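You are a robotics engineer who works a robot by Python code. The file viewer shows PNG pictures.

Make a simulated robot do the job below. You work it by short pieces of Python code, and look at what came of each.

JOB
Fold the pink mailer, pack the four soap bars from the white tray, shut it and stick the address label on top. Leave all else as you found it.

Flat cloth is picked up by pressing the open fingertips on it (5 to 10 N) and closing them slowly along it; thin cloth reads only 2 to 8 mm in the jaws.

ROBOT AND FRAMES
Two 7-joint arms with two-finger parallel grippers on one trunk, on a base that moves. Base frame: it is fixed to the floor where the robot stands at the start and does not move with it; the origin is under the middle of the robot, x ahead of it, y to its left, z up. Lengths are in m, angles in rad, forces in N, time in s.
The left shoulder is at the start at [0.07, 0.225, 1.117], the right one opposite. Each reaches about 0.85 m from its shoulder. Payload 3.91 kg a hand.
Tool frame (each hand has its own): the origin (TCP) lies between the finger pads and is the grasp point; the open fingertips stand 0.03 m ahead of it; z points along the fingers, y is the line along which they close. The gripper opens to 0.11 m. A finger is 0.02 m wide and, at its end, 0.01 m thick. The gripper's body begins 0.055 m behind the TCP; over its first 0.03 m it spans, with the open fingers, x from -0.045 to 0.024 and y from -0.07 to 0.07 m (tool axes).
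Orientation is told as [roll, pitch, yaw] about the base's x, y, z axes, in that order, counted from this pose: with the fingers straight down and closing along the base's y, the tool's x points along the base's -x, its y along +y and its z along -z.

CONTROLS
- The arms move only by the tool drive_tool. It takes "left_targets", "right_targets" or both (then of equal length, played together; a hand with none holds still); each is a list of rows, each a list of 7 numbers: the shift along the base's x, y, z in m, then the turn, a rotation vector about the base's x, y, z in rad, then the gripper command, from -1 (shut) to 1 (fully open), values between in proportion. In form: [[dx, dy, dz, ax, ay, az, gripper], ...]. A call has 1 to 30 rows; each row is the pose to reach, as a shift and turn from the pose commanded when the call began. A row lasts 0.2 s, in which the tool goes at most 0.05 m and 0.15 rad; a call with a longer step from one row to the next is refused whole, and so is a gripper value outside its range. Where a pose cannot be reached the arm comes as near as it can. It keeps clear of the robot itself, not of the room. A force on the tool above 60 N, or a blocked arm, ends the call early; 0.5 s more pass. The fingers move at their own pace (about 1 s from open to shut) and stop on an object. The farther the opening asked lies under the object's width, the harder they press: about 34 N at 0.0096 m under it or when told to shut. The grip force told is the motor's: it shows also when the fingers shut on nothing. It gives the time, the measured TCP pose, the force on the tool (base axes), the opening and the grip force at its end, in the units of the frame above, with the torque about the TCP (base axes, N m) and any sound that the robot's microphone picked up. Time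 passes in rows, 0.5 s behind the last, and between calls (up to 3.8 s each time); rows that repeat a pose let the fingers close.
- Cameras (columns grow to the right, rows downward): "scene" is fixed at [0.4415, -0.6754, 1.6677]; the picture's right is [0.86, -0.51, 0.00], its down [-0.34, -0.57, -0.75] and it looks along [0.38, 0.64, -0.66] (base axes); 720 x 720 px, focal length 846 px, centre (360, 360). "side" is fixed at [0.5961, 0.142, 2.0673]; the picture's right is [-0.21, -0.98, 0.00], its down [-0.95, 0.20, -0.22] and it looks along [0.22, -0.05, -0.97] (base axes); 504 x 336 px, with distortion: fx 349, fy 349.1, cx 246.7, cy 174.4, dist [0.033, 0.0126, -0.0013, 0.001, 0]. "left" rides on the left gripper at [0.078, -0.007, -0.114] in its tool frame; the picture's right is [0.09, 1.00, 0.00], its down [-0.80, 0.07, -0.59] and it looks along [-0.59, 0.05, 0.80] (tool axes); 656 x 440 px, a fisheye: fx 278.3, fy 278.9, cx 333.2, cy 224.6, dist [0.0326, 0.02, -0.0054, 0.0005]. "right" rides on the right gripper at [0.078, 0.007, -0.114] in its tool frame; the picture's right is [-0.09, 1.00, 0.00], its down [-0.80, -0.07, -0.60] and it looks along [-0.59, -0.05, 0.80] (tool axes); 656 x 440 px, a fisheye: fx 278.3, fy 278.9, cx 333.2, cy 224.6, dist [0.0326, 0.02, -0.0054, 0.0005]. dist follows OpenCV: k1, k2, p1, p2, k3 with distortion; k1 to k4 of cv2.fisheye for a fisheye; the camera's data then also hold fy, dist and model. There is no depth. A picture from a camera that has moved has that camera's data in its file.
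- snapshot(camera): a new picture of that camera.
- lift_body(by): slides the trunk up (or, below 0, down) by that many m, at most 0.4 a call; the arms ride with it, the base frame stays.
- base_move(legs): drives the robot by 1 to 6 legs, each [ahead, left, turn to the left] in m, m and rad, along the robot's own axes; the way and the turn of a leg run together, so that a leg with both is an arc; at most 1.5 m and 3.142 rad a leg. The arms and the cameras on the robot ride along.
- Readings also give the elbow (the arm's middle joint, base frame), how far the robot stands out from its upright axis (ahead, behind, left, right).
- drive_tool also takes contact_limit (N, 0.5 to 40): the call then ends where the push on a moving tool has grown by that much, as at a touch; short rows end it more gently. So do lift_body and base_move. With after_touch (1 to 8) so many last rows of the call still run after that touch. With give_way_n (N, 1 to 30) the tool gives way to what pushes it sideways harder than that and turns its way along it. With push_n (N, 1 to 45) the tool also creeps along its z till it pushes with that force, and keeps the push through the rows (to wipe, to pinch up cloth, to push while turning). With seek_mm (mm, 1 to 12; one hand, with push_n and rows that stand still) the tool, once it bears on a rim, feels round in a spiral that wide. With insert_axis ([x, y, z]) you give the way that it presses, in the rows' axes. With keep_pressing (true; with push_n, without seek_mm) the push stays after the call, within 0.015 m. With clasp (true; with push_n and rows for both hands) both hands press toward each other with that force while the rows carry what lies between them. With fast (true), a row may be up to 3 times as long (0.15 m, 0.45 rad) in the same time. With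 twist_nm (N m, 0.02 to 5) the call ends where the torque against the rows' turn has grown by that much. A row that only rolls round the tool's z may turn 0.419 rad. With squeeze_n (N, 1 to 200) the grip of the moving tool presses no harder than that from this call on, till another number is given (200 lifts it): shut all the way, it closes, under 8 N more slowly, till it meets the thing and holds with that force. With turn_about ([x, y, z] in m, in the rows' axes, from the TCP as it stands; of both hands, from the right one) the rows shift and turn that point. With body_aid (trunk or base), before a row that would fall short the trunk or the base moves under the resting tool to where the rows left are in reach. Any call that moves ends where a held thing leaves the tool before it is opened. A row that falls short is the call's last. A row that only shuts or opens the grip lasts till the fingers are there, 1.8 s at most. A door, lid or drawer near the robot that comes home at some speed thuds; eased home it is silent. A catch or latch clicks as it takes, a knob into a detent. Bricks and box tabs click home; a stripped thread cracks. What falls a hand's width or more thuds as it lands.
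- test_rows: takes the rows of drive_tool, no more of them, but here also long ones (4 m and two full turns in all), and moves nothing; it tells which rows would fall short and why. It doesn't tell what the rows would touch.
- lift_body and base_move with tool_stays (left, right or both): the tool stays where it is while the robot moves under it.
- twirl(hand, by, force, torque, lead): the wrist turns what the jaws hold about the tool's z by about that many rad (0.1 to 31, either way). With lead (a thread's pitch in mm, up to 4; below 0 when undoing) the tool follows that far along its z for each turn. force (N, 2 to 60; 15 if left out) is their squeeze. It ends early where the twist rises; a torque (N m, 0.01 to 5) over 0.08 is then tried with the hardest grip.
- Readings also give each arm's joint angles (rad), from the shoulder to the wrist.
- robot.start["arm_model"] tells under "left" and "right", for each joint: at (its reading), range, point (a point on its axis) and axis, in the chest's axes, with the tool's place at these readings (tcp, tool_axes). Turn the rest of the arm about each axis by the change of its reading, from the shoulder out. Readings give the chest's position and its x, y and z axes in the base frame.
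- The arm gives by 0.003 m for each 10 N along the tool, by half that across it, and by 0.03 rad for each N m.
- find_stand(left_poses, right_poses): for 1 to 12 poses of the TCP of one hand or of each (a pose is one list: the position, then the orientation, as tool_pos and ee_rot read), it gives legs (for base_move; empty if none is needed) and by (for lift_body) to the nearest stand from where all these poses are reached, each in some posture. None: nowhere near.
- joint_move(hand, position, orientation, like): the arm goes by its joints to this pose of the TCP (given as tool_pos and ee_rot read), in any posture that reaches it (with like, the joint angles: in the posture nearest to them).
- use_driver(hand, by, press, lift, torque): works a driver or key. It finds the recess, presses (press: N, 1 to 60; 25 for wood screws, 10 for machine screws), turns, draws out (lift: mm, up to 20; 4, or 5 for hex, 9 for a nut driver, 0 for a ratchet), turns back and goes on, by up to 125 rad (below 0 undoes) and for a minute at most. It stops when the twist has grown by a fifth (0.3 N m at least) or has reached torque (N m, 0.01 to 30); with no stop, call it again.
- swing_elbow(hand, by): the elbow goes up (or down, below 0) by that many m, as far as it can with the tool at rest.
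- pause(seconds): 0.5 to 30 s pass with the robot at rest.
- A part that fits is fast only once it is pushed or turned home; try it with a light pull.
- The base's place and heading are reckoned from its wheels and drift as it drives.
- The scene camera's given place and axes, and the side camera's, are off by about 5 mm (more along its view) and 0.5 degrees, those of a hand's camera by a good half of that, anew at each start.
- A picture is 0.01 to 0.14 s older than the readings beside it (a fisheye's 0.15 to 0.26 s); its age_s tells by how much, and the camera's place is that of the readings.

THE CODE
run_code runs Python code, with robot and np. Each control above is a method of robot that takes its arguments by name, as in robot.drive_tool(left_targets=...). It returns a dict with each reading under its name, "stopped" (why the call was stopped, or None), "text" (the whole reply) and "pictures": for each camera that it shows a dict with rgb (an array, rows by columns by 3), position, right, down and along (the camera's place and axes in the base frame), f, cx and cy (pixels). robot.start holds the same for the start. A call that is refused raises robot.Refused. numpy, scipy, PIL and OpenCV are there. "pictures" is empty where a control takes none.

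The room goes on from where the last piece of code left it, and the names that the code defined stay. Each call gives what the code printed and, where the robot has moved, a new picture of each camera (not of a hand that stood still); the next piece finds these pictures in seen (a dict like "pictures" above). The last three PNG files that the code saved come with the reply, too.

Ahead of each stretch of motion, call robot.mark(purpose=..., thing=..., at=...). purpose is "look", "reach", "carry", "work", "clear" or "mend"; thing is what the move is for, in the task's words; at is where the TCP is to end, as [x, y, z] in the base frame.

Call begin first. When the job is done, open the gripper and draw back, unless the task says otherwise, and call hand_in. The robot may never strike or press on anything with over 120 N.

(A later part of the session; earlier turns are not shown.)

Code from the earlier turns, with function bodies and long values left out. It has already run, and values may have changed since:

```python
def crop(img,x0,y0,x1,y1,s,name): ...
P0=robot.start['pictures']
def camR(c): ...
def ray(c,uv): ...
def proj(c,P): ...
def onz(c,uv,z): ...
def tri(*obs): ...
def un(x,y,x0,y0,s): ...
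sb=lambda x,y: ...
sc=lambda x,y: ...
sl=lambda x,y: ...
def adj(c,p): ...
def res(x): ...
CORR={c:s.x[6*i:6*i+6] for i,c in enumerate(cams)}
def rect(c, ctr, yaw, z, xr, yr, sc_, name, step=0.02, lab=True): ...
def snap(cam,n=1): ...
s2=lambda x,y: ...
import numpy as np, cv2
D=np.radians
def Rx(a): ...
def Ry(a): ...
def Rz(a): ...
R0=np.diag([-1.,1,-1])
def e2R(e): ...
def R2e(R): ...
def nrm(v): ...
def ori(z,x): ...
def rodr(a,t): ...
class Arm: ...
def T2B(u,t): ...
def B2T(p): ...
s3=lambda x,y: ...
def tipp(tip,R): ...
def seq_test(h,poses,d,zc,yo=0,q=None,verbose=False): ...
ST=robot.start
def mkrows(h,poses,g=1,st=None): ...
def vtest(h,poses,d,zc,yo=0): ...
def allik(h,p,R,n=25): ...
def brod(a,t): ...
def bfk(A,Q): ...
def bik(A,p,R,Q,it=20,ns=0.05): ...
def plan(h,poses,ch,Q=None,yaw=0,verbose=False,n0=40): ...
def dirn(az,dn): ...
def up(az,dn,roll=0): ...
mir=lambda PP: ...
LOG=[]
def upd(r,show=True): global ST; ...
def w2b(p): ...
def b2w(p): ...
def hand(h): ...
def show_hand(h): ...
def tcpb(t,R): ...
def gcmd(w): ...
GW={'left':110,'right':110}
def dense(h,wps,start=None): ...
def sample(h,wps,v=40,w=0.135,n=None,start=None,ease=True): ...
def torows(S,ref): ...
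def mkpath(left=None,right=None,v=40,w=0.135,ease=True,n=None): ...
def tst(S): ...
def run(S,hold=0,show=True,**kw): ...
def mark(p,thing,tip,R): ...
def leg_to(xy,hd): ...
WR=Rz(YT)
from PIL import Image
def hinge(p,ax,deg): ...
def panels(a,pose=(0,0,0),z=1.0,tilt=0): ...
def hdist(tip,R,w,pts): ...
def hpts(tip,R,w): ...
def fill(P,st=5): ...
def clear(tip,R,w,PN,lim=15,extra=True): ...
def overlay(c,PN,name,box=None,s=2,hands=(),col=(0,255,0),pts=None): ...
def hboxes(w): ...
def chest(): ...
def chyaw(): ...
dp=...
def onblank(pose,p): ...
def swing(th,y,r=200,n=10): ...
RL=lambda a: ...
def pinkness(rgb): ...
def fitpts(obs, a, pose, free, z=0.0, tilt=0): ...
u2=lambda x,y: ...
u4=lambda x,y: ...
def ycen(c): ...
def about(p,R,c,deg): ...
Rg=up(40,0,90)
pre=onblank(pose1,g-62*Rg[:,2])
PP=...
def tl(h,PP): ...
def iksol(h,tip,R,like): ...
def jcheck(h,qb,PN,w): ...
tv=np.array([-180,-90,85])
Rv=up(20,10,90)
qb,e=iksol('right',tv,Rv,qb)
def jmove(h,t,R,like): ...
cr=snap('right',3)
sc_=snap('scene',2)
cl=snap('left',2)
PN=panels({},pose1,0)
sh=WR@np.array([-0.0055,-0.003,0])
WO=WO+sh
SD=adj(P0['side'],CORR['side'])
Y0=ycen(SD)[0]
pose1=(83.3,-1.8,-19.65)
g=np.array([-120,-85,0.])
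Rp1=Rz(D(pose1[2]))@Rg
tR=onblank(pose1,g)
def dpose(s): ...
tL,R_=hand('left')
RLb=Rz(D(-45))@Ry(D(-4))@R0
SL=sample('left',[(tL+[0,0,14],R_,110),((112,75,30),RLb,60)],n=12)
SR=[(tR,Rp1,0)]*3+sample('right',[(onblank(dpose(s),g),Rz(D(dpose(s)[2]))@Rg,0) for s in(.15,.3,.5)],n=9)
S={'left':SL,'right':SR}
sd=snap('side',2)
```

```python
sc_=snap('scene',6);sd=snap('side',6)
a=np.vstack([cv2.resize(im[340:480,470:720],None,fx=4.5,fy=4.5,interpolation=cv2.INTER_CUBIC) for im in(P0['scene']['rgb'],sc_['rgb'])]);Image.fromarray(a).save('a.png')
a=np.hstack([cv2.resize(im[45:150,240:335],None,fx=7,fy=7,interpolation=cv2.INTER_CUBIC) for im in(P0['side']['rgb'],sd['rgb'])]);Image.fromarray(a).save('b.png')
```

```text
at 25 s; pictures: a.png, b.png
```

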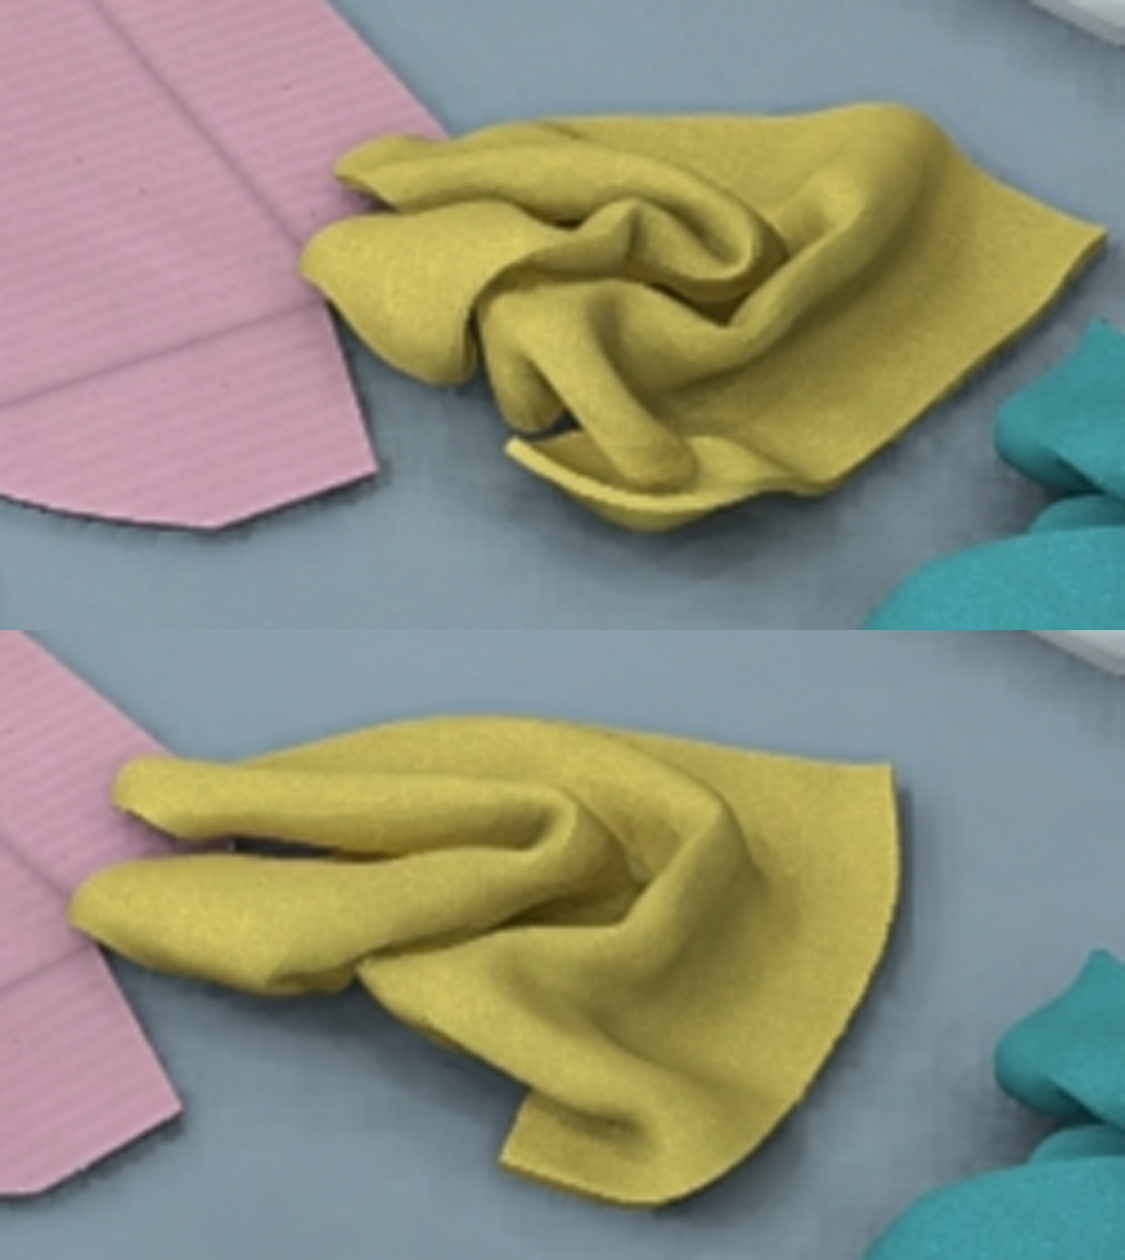

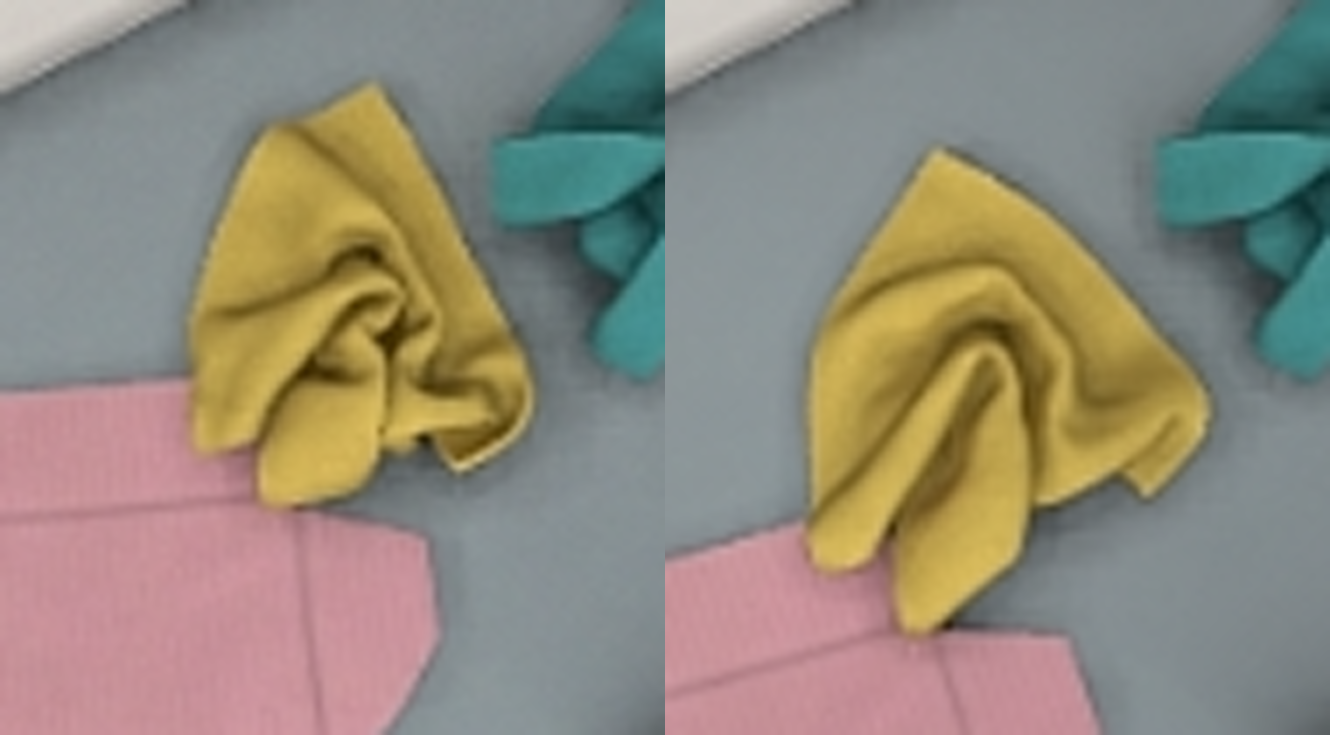

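```python
cl=snap('left',2)
pose2=dpose(.5);print(pose2)
overlay(cl,panels({},pose2,0),'a.png',None,2)
def inb(pose,p,R): return onblank(pose,p),Rz(D(pose[2]))@R
for tl_ in(4,8,12):
  for cy in(72,):
    RLb=Rz(D(-45))@Ry(D(-tl_))@R0
    t,R=inb(pose2,(116,cy,1),RLb)
    print(tl_,cy,t.round(),robot.test_rows(left_targets=torows([(t+[0,0,20],R,50),(t,R,50)],hand('left')))['text'][:120])
    for th in(60,68,75):
        PN=panels({'b':th},pose2,0,th);cl_=clear(t,R,50,PN,30,False);tr,Rr=inb(pose2,*about(g,Rg,(76,0,0),th))
        print('   ',th,cl_,'hands',np.round(hdist(t,R,50,hpts(tr,Rr,3))))
PP=[('s%d'%t,*inb(pose2,*about(g,Rg,(76,0,0),t))) for t in(10,25,50,70,35,0)];tl('right',PP)
```

```text
(31.564797497579043, -0.9, -11.669620205799987)
4 72 [160.  46.   1.] every row is in reach
    60 {'floor:fing': 8, 'floor:BODY': 24, 'back:fing': 0, 'lid:fing': 3, 'efL:BODY': 24, 'ebL:fing': 14, 'wL:fing': 18, 'sL:BODY': 17} hands [194. 146.]
    68 {'floor:fing': 8, 'floor:BODY': 12, 'front:BODY': 18, 'back:fing': 0, 'lid:fing': 3, 'efL:BODY': 4, 'ebL:fing': 14, 'wL:fing': 18, 'sL:BODY': 0} hands [187. 133.]
    75 {'floor:fing': 8, 'floor:BODY': 1, 'front:BODY': 6, 'back:fing': 0, 'lid:fing': 3, 'efL:BODY': -10, 'ebL:fing': 14, 'wL:fing': 18, 'sL:BODY': -11} hands [183. 124.]
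8 72 [160.  46.   1.] every row is in reach
    60 {'floor:fing': 8, 'floor:BODY': 19, 'back:fing': 0, 'lid:fing': 3, 'efL:BODY': 16, 'ebL:fing': 14, 'wL:fing': 18, 'sL:BODY': 8} hands [194. 146.]
    68 {'floor:fing': 8, 'floor:BODY': 8, 'front:BODY': 18, 'back:fing': 0, 'lid:fing': 3, 'efL:BODY': -2, 'ebL:fing': 14, 'wL:fing': 18, 'sL:BODY': -5, 'tL:BODY': 28} hands [188. 135.]
    75 {'floor:fing': 8, 'floor:BODY': 0, 'front:BODY': 6, 'back:fing': 0, 'lid:fing': 3, 'efL:BODY': -10, 'ebL:fing': 14, 'wL:fing': 18, 'sL:BODY': -17, 'tL:BODY': 22, 'iL:BODY': 29} hands [184. 127.]
12 72 [160.  46.   1.] every row is in reach
    60 {'floor:fing': 8, 'floor:BODY': 14, 'back:fing': -1, 'lid:fing': 4, 'efL:BODY': 9, 'ebL:fing': 14, 'wL:fing': 18, 'sL:BODY': 1, 'tL:BODY': 28} hands [194. 147.]
    68 {'floor:fing': 8, 'floor:BODY': 3, 'front:BODY': 18, 'back:fing': -1, 'lid:fing': 4, 'efL:BODY': -6, 'ebL:fing': 14, 'wL:fing': 18, 'sL:BODY': -11, 'tL:BODY': 18, 'iL:BODY': 24} hands [189. 137.]
    75 {'floor:fing': 7, 'floor:BODY': -5, 'front:BODY': 3, 'back:fing': -1, 'lid:fing': 4, 'efL:BODY': -5, 'ebL:fing': 14, 'wL:fing': 18, 'sL:BODY': -13, 'tL:BODY': 15, 'iL:BODY': 22} hands [185. 131.]
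every row is in reach
at 25 s; pictures: scene, side, a.png
```

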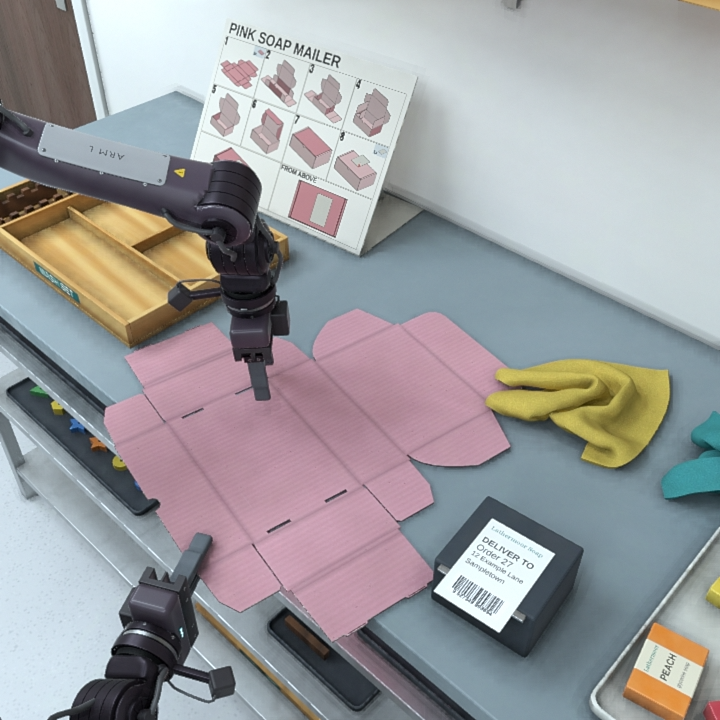

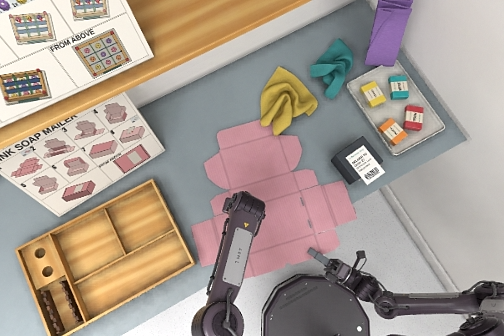

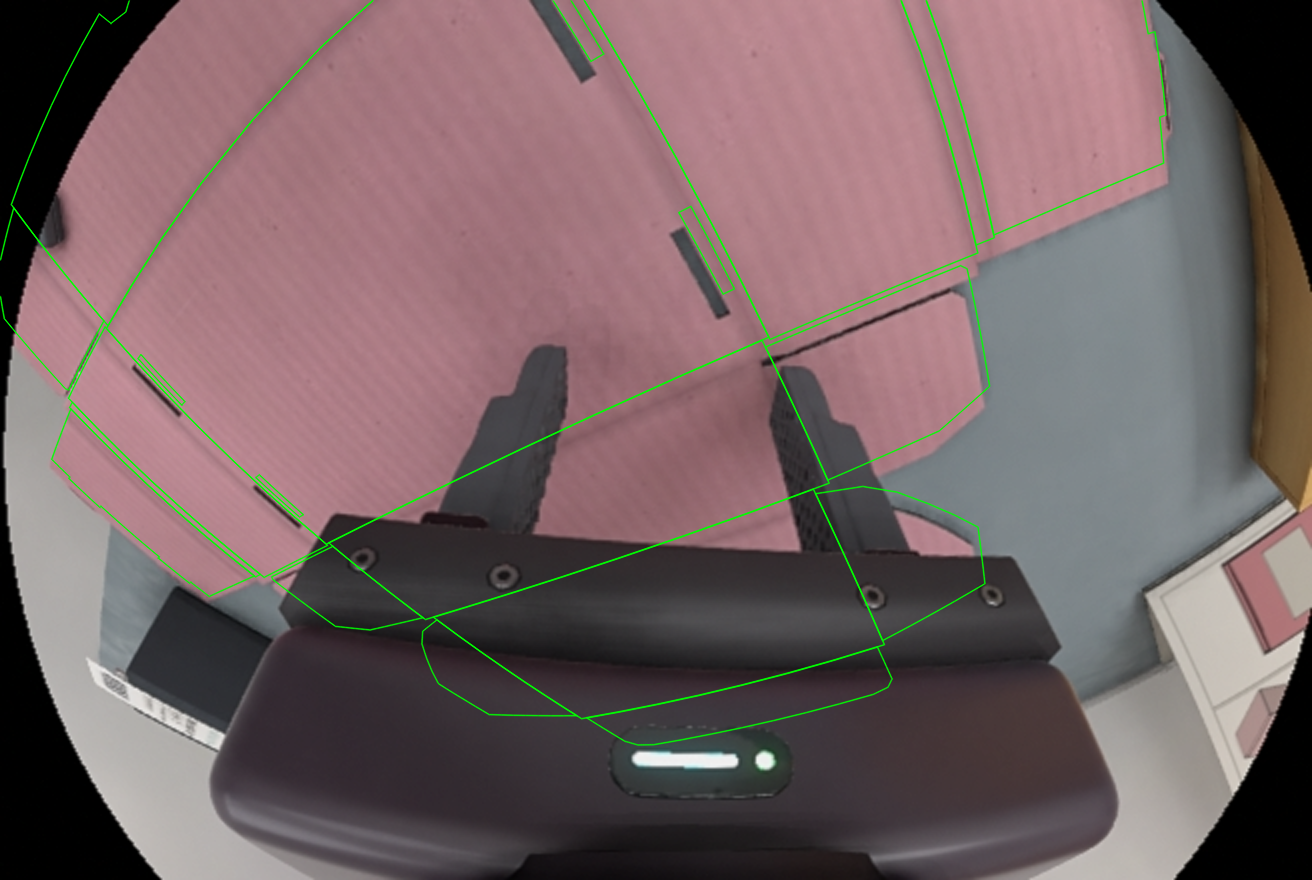

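```python
sc_=snap('scene',3);sd=snap('side',3)
a=overlay(sc_,None,None,(150,240,310,420),4.5,hands=('left',));b=overlay(sc_,None,None,(100,510,260,690),4.5,hands=('right',))
Image.fromarray(np.hstack([a,b])).save('a.png')
overlay(sd,panels({},pose2,0),'b.png',(180,110,400,300),5.5,hands=('right',))
fitpts([(cl,'slotL0','c',u2(700,273)),(cl,'floor',2,u2(764,363)),(cl,'iL',10,u2(1168,183)),(cl,'slotR1','c',u2(157,391)),(cl,'slotR0','c',u2(277,507))],{},pose2,['X','Y','yaw','z'])
print(cl['position'],cl['age_s'],ST['left_tool_pos'],ST['left_ee_rot'])
R=e2R(ST['left_ee_rot']);print((cl['position']-ST['left_tool_pos'])@R, cl['along']@R)
```

```text
{'X': 34.1, 'Y': -5.1, 'yaw': -12.1, 'z': 5.0} res [ 1.4  0.4  0.  -2.1 -1.4  0.6 -0.7  1.1 -1.1  0.9]
[0.6614 0.1569 1.025 ] 0.251 [0.7392, 0.1222, 0.9154] [-0.001, -0.06, -0.501]
[ 0.0782 -0.007  -0.1145] [-0.5934  0.0517  0.8033]
at 25 s; pictures: a.png, b.png
```

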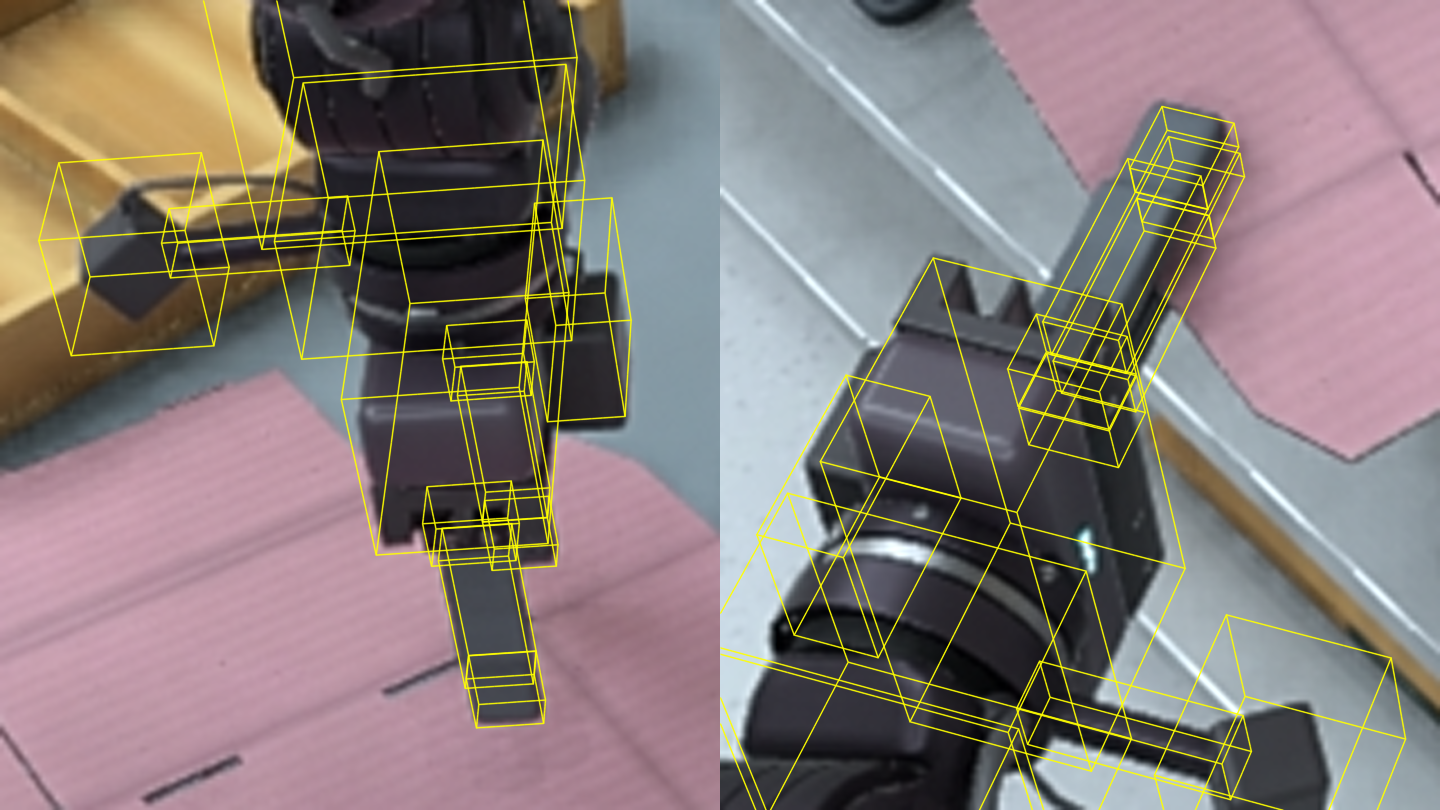

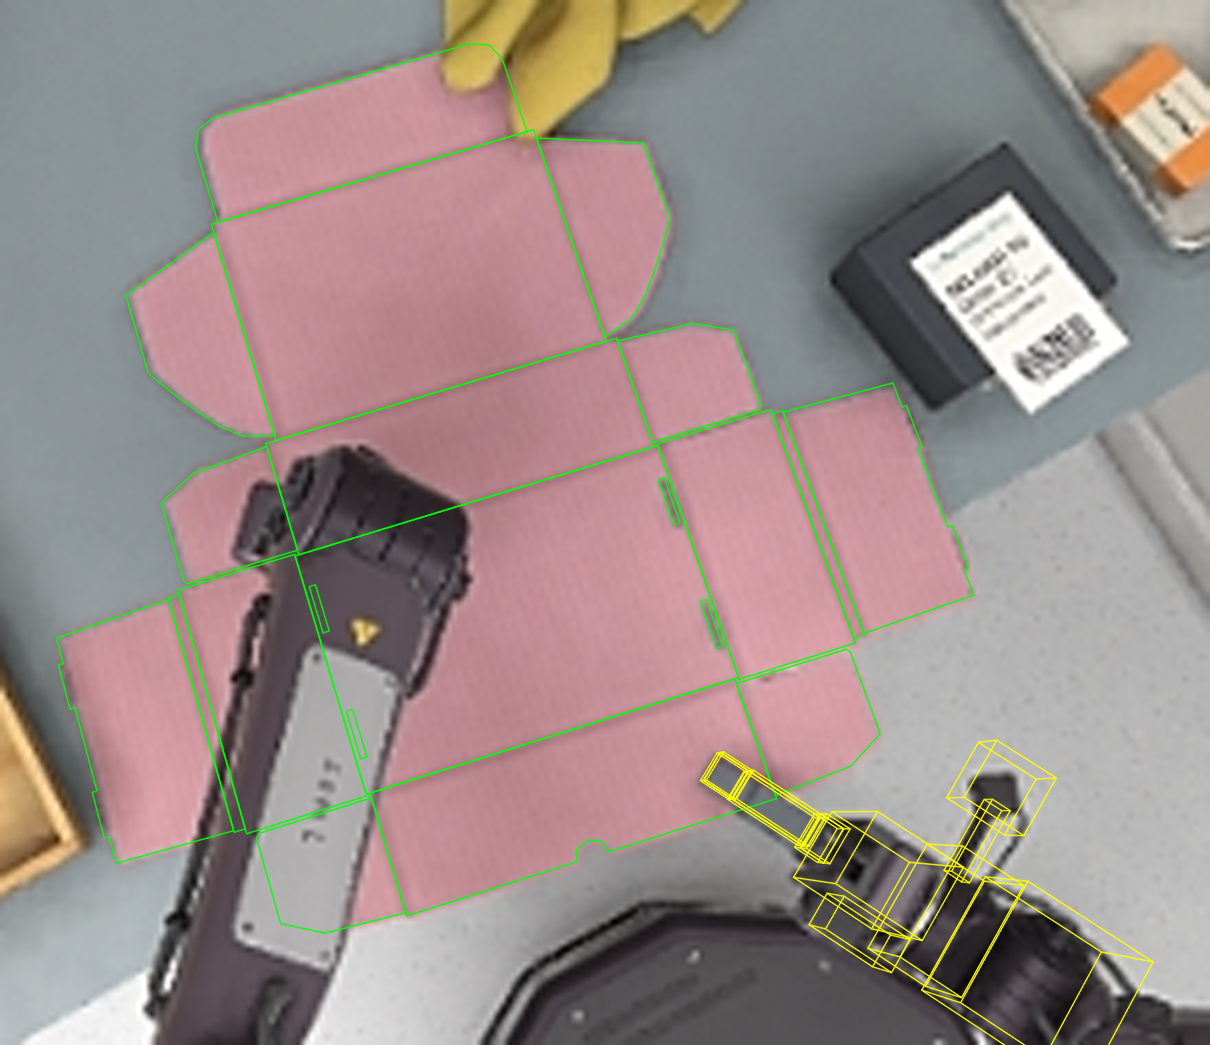

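```python
def hboxes(w):
    B=[]
    for s in(1,-1):
        B+=[((0,s*(w/2+5),20),(10,5,10)),((0,s*(w/2+7),-15),(10,7,25)),((0,s*(w/2+7),-47),(12,8,8))]
    B+=[((0,0,-83),(23,56,28)),((-35,0,-92),(11,22,22)),((0,0,-130),(37,37,20)),((0,0,-190),(40,40,40)),((83,0,-121),(16,14,17)),((50,0,-125),(25,8,6))]
    return B
RLb=Rz(D(-62))@Ry(D(-4))@R0
t,R=inb(pose2,(118,72,1),RLb)
print(clear(t,R,40,panels({'b':70},pose2,0,70),25,False))
S=mkpath(left=[(t+[0,0,7],R,40)],v=25);tst(S)
mark('reach','pink mailer',t,R)
run(S,show=False)
def press(h,n=8,rows=4,**kw):
    t,R=hand(h);return run({h:[(t,R,GW[h])]*rows},push_n=n,keep_pressing=True,**kw)
press('left',8,5)
arc=lambda ts:[(*inb(pose2,*about(g,Rg,(76,0,0),t)),0) for t in ts]
mark('work','pink mailer',*arc([70])[0][:2])
S=mkpath(right=arc(range(5,36,5)),v=22);run(S)
```

```text
{'floor:fing': 11, 'floor:BODY': 10, 'back:fing': 0, 'lid:fing': 2, 'ebL:fing': 23, 'wL:fing': 20, 'sL:BODY': 24}
left 5 rows / 1 : every row is in reach
t 28.6 stopped: None
   left_mean force : [-0.85, -0.44, 3.88]
   left_still pressing with : 8
   right_mean force : [1.07, 0.36, -0.07]
   left joints allow a turn about the tool's z of : [4.363, -1.745]
   left tip [162.3  43.1   0.8] z [ 0.02 -0.07 -1.  ] x [-0.28  0.96 -0.07] F [-3.1  0.5  8.2] T [ 0.07 -0.01  0.01] w 0.0398 gf 0.1 q [ 1.51 -0.22 -2.51  0.4  -0.92  0.81  1.25]
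   right tip [-104.7  -60.9   -0.6] z [ 0.88  0.47 -0.  ] x [ 0.47 -0.88 -0.  ] F [ 1.5  0.2 -0.1] T [ 0.01  0.01 -0.12] w 0.0027 gf 33.8 q [-0.16  0.75 -1.17  1.83  0.81  0.26 -1.14]
t 30.7 stopped: None
   left_still pressing with : 8
   right joints allow a turn about the tool's z of : [4.014, -2.618]
   left tip [164.5  43.2   1.4] z [ 0.02 -0.07 -1.  ] x [-0.28  0.96 -0.07] F [0.7 0.2 7.5] T [0.04 0.12 0.03] w 0.04 gf 0.2 q [ 1.51 -0.22 -2.52  0.4  -0.92  0.82  1.26]
   right tip [-69.1 -67.9 112.3] z [ 0.74  0.5  -0.44] x [ 0.36 -0.86 -0.37] F [-2.3 -1.2 -1.1] T [-0.08  0.16 -0.04] w 0.0027 gf 33.5 q [ 0.06  1.13 -0.89  2.43  0.17 -0.6  -0.39]
at 31 s; pictures: scene, right, left, side
```

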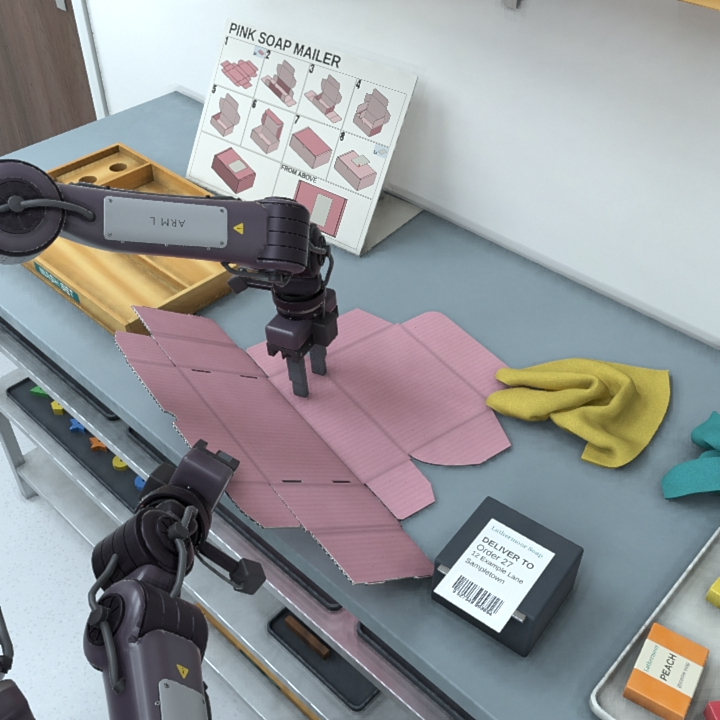

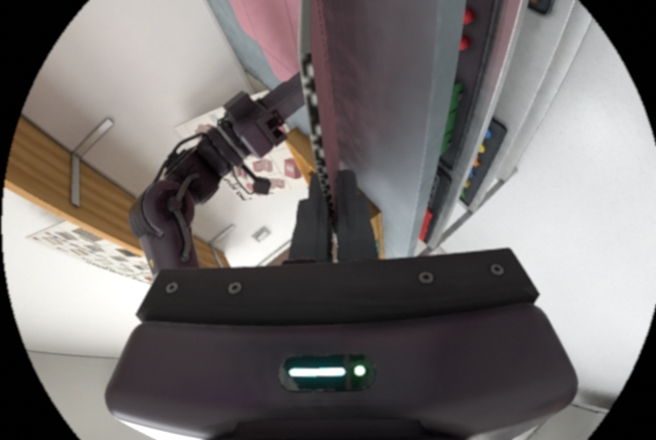

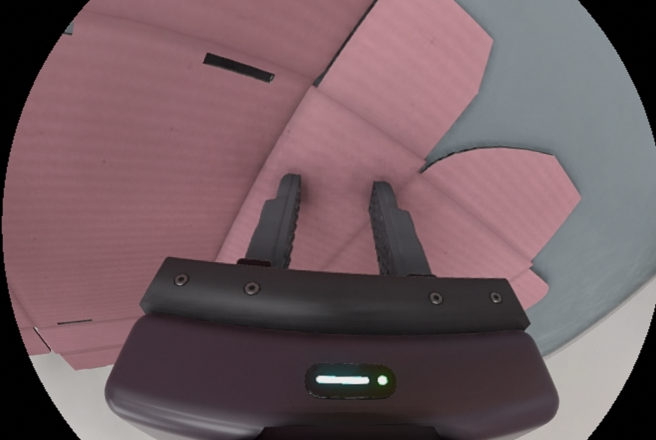

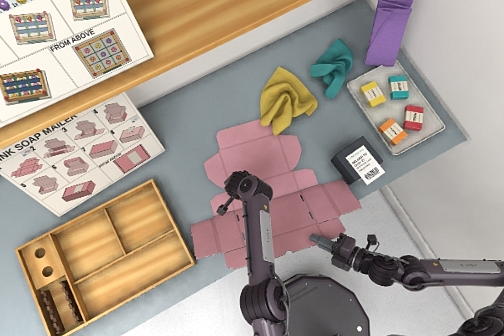

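```python
S=mkpath(right=arc(range(40,71,5)),v=22);run(S,hold=2)
overlay(snap('scene'),panels({'b':70},pose2,0,70),'a.png',(60,150,620,650),2.2);
```

```text
t 32.8 stopped: None
   left_mean force : [1.04, 2.45, 7.14]
   left_still pressing with : 8
   right_mean force : [-2.01, -3.23, 2.28]
   right joints allow a turn about the tool's z of : [2.094, -4.014]
   left tip [165.1  43.5   1.3] z [ 0.02 -0.07 -1.  ] x [-0.28  0.96 -0.07] F [1.  1.5 7.7] T [0.07 0.04 0.  ] w 0.04 gf 0.0 q [ 1.51 -0.22 -2.51  0.4  -0.92  0.82  1.25]
   right tip [ 23.2 -86.  183.9] z [ 0.39  0.58 -0.72] x [ 0.07 -0.8  -0.6 ] F [-2.8 -3.5  1.5] T [-0.32  0.23  0.01] w 0.0027 gf 34.2 q [ 0.84  0.86 -0.65  2.01 -1.26 -0.21  0.86]
at 33 s; pictures: scene, right, side, a.png
```

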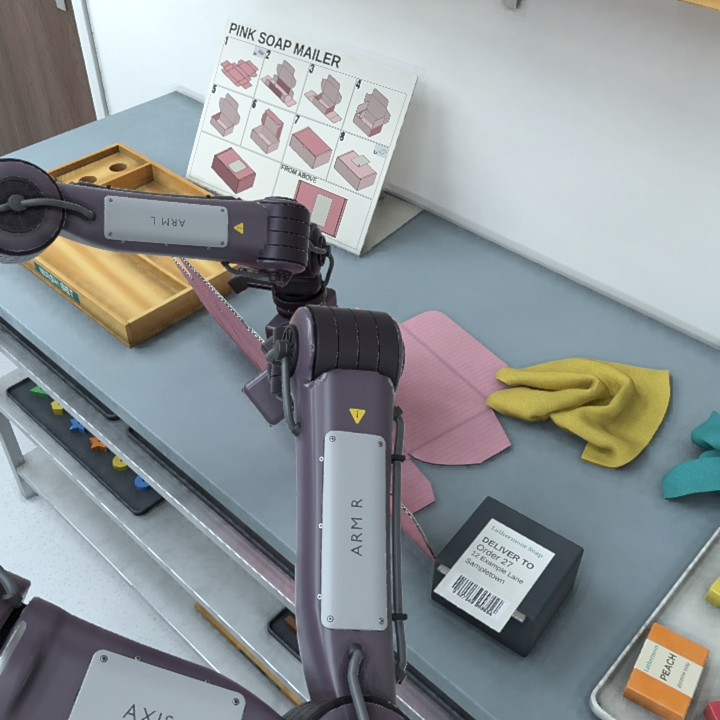

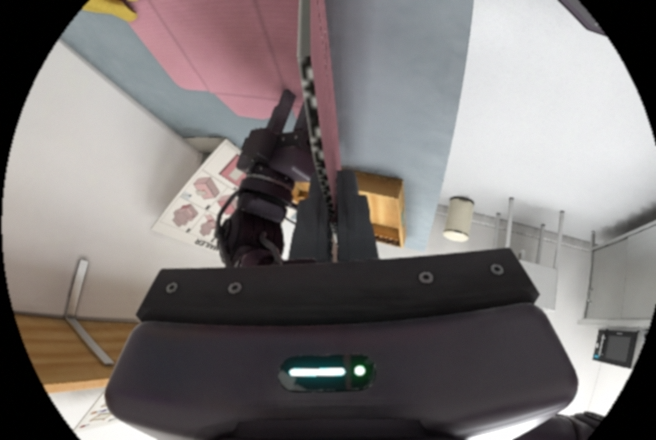

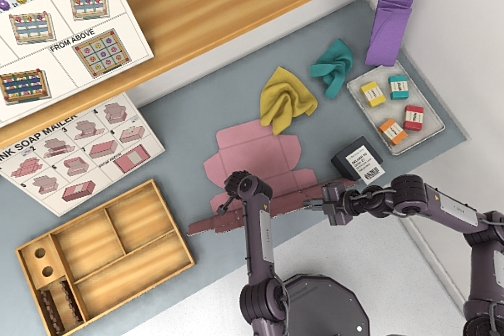

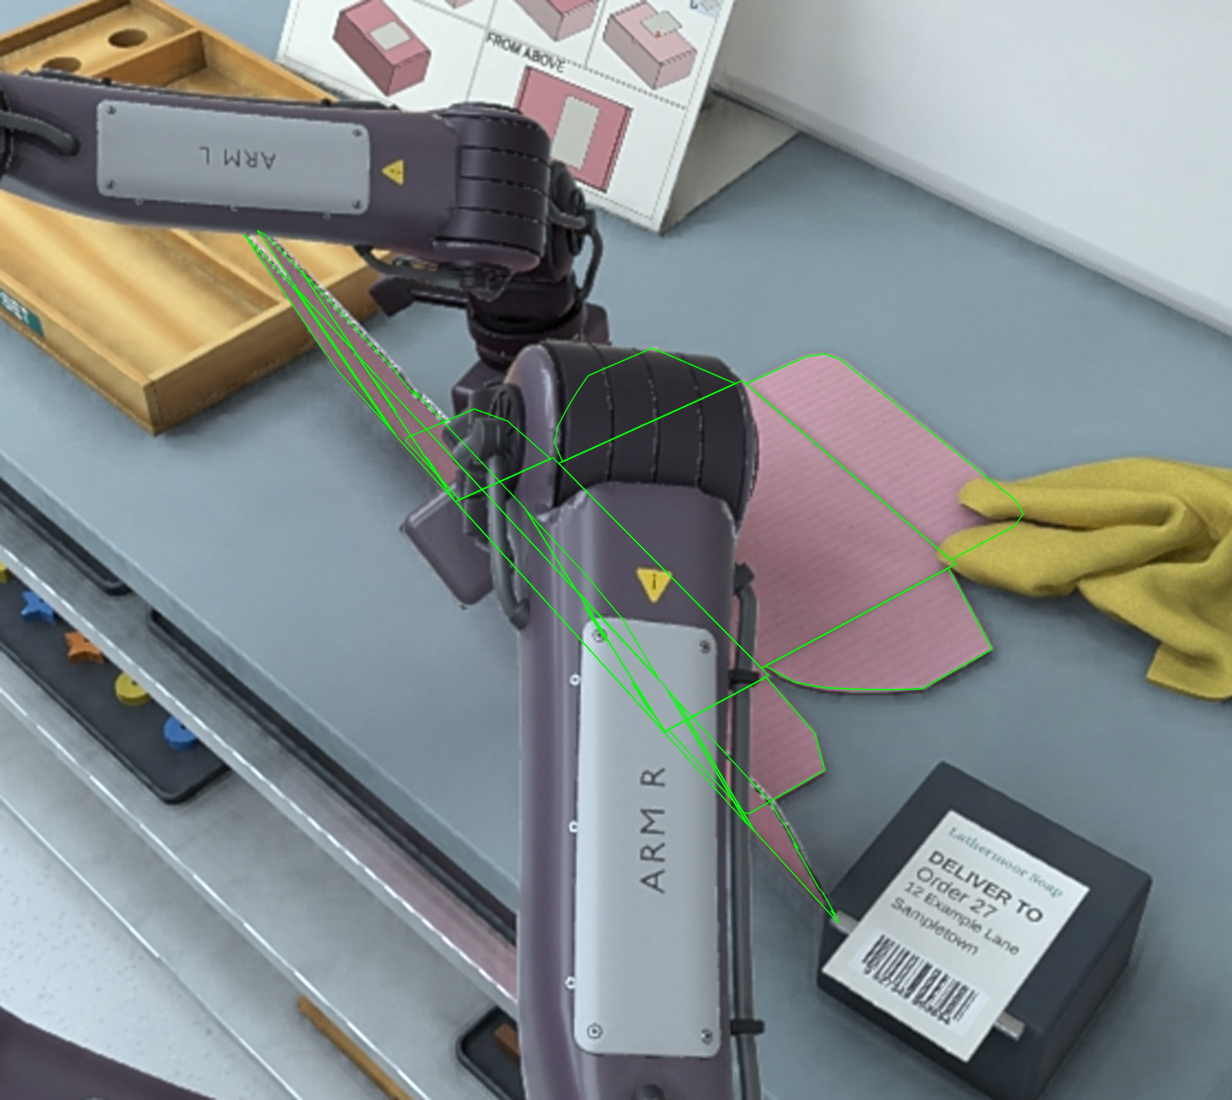

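```python
RH=Rz(D(-15))@Ry(D(-12))@R0
tL,R_=hand('left')
SR=sample('right',arc(range(65,-1,-5)),v=20)
n=len(SR);print(n)
SL=sample('left',[(tL+[-3,0,30],R_,40),(onblank(pose2,(95,72,75)),Rz(D(-58))@Ry(D(-6))@R0,55),((60,66,85),Rz(D(-35))@Ry(D(-9))@R0,75),((12,65,50),RH,90)],n=n)
for (t,R,w),(tr,Rr,_) in zip(SL,SR):
    q=Rz(D(-pose2[2]))@(tr-np.r_[pose2[:2],0]);th=np.degrees(np.arctan2(q[2],76-q[0]))
    print(round(th),t.round(),clear(t,R,w,panels({'b':max(th,62)},pose2,0,th),14,False))
S={'left':SL,'right':SR};tst(S)
```

```text
15
67 [164.  44.  13.] {'back:fing': 13, 'lid:fing': 14}
63 [161.  44.  36.] {}
58 [156.  45.  52.] {}
53 [149.  47.  66.] {}
48 [141.  50.  74.] {}
43 [129.  53.  78.] {}
38 [113.  57.  81.] {}
33 [95. 61. 83.] {}
28 [77. 64. 84.] {}
23 [62. 66. 85.] {}
18 [49. 66. 83.] {}
13 [37. 66. 77.] {}
8 [26. 66. 68.] {}
3 [17. 65. 56.] {}
0 [12. 65. 50.] {}
left 15 rows / 1 : every row is in reach
right 15 rows / 1 : every row is in reach
at 33 s; pictures: scene, side
```

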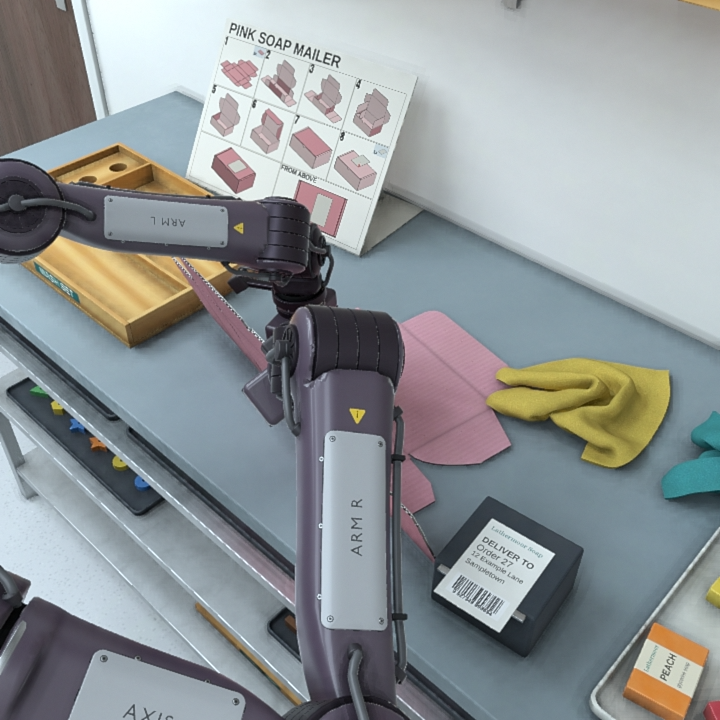

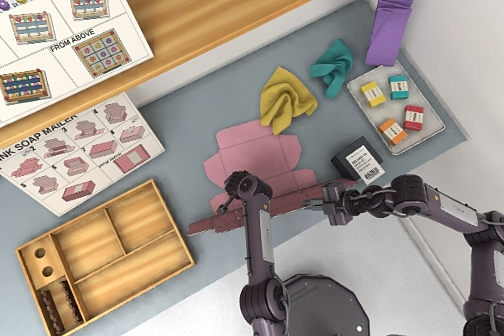

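```python
mark('work','pink mailer',*arc([0])[0][:2])
run({h:S[h][:10] for h in S})
S2={h:S[h][10:] for h in S}
overlay(snap('scene',2),panels({'b':55},pose2,0,23),'a.png',(100,150,720,650),2);
```

```text
t 35.3 stopped: None
   left joints allow a turn about the tool's z of : [5.411, -1.047]
   right joints allow a turn about the tool's z of : [4.363, -2.094]
   left tip [57.7 66.9 80.6] z [ 0.13 -0.1  -0.99] x [-0.8   0.58 -0.16] F [-0.7 -0.4 -1.2] T [ 0.02  0.02 -0.05] w 0.0747 gf 0.0 q [ 1.73  0.41 -1.9   1.5  -1.17  0.09  2.07]
   right tip [-87.5 -62.9  73.4] z [ 0.82  0.49 -0.28] x [ 0.43 -0.87 -0.25] F [-0.8  0.6  0.5] T [-0.16 -0.03 -0.05] w 0.0027 gf 34.1 q [-0.11  1.   -1.04  2.28  0.56 -0.28 -0.88]
at 35 s; pictures: scene, right, left, side, a.png
```

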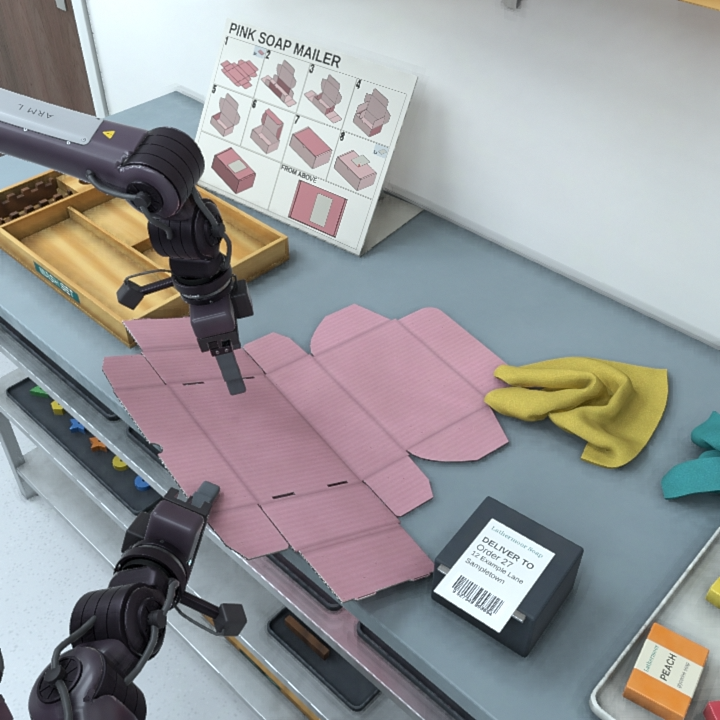

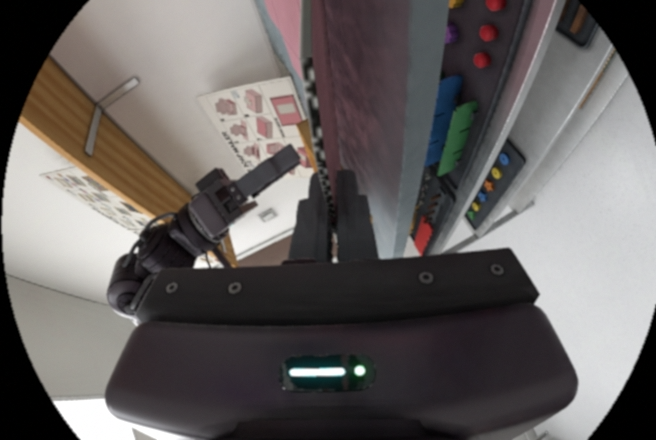

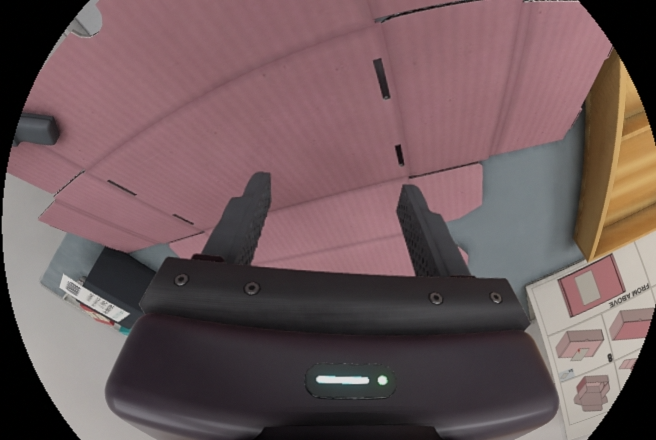

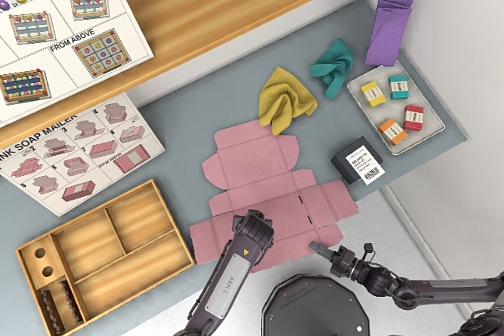

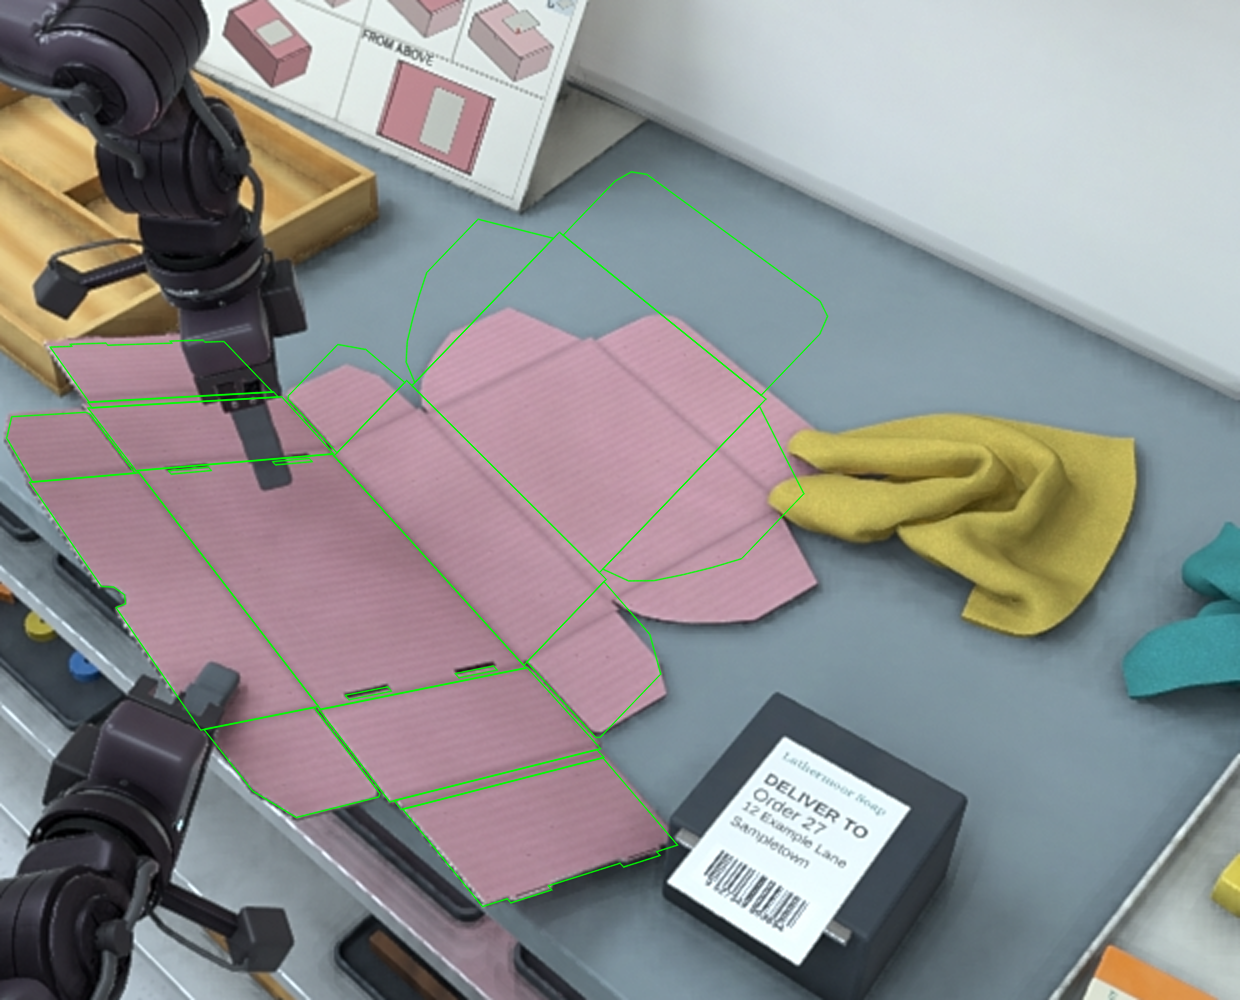

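```python
sc_=snap('scene',4);sd=snap('side',4)
us=lambda x,y:un(x,y,100,150,2)
o=[(sc_,'wR',6,us(816,583)),(sc_,'wL',6,us(509,308)),(sc_,'ebR',3,us(665,692)),(sc_,'lid',0,us(616,603)),(sc_,'lid',2,us(593,338)),(sc_,'lid',1,us(424,408)),(sc_,'floor',3,us(526,664)),(sc_,'floor',2,us(331,453)),(sc_,'floor',0,us(318,709)),(sc_,'slotR0','c',us(475,668)),(sc_,'slotR1','c',us(367,691))]
A_,P_,z_,t_=fitpts(o,{'b':30,'lid':-5},pose2,['X','Y','yaw','b','lid','tilt'],0,23)
PN=panels(A_,P_,z_,t_);print(PN['flap'][:,2].round())
overlay(sc_,PN,'a.png',(230,280,560,540),3.8);overlay(sd,PN,'b.png',(180,100,380,280),5.5)
for l in LOG[-4:]: print((WR.T@np.array(l['right_ft_force'])).round(1),(WR.T@np.array(l['right_ft_torque'])).round(2))
```

```text
{'X': 32.4, 'Y': 1.2, 'yaw': -11.6, 'b': 27.0, 'lid': -5.1, 'tilt': 22.4} res [ 2.  -0.7  0.8  0.6  1.4 -0.1 -2.9 -2.4 -0.3  0.4  0.6  2.4 -0.9  0.4 -0.3 -0.7  0.2 -0.4 -0.3  0.5 -0.3  0.3]
[5. 5. 4. 4. 4. 4. 4. 4.]
[ 1.5  0.2 -0.1] [ 0.01  0.01 -0.12]
[-2.3 -1.2 -1.1] [-0.08  0.16 -0.04]
[-2.8 -3.5  1.5] [-0.32  0.23  0.01]
[-0.8  0.6  0.5] [-0.16 -0.03 -0.05]
at 35 s; pictures: a.png, b.png
```

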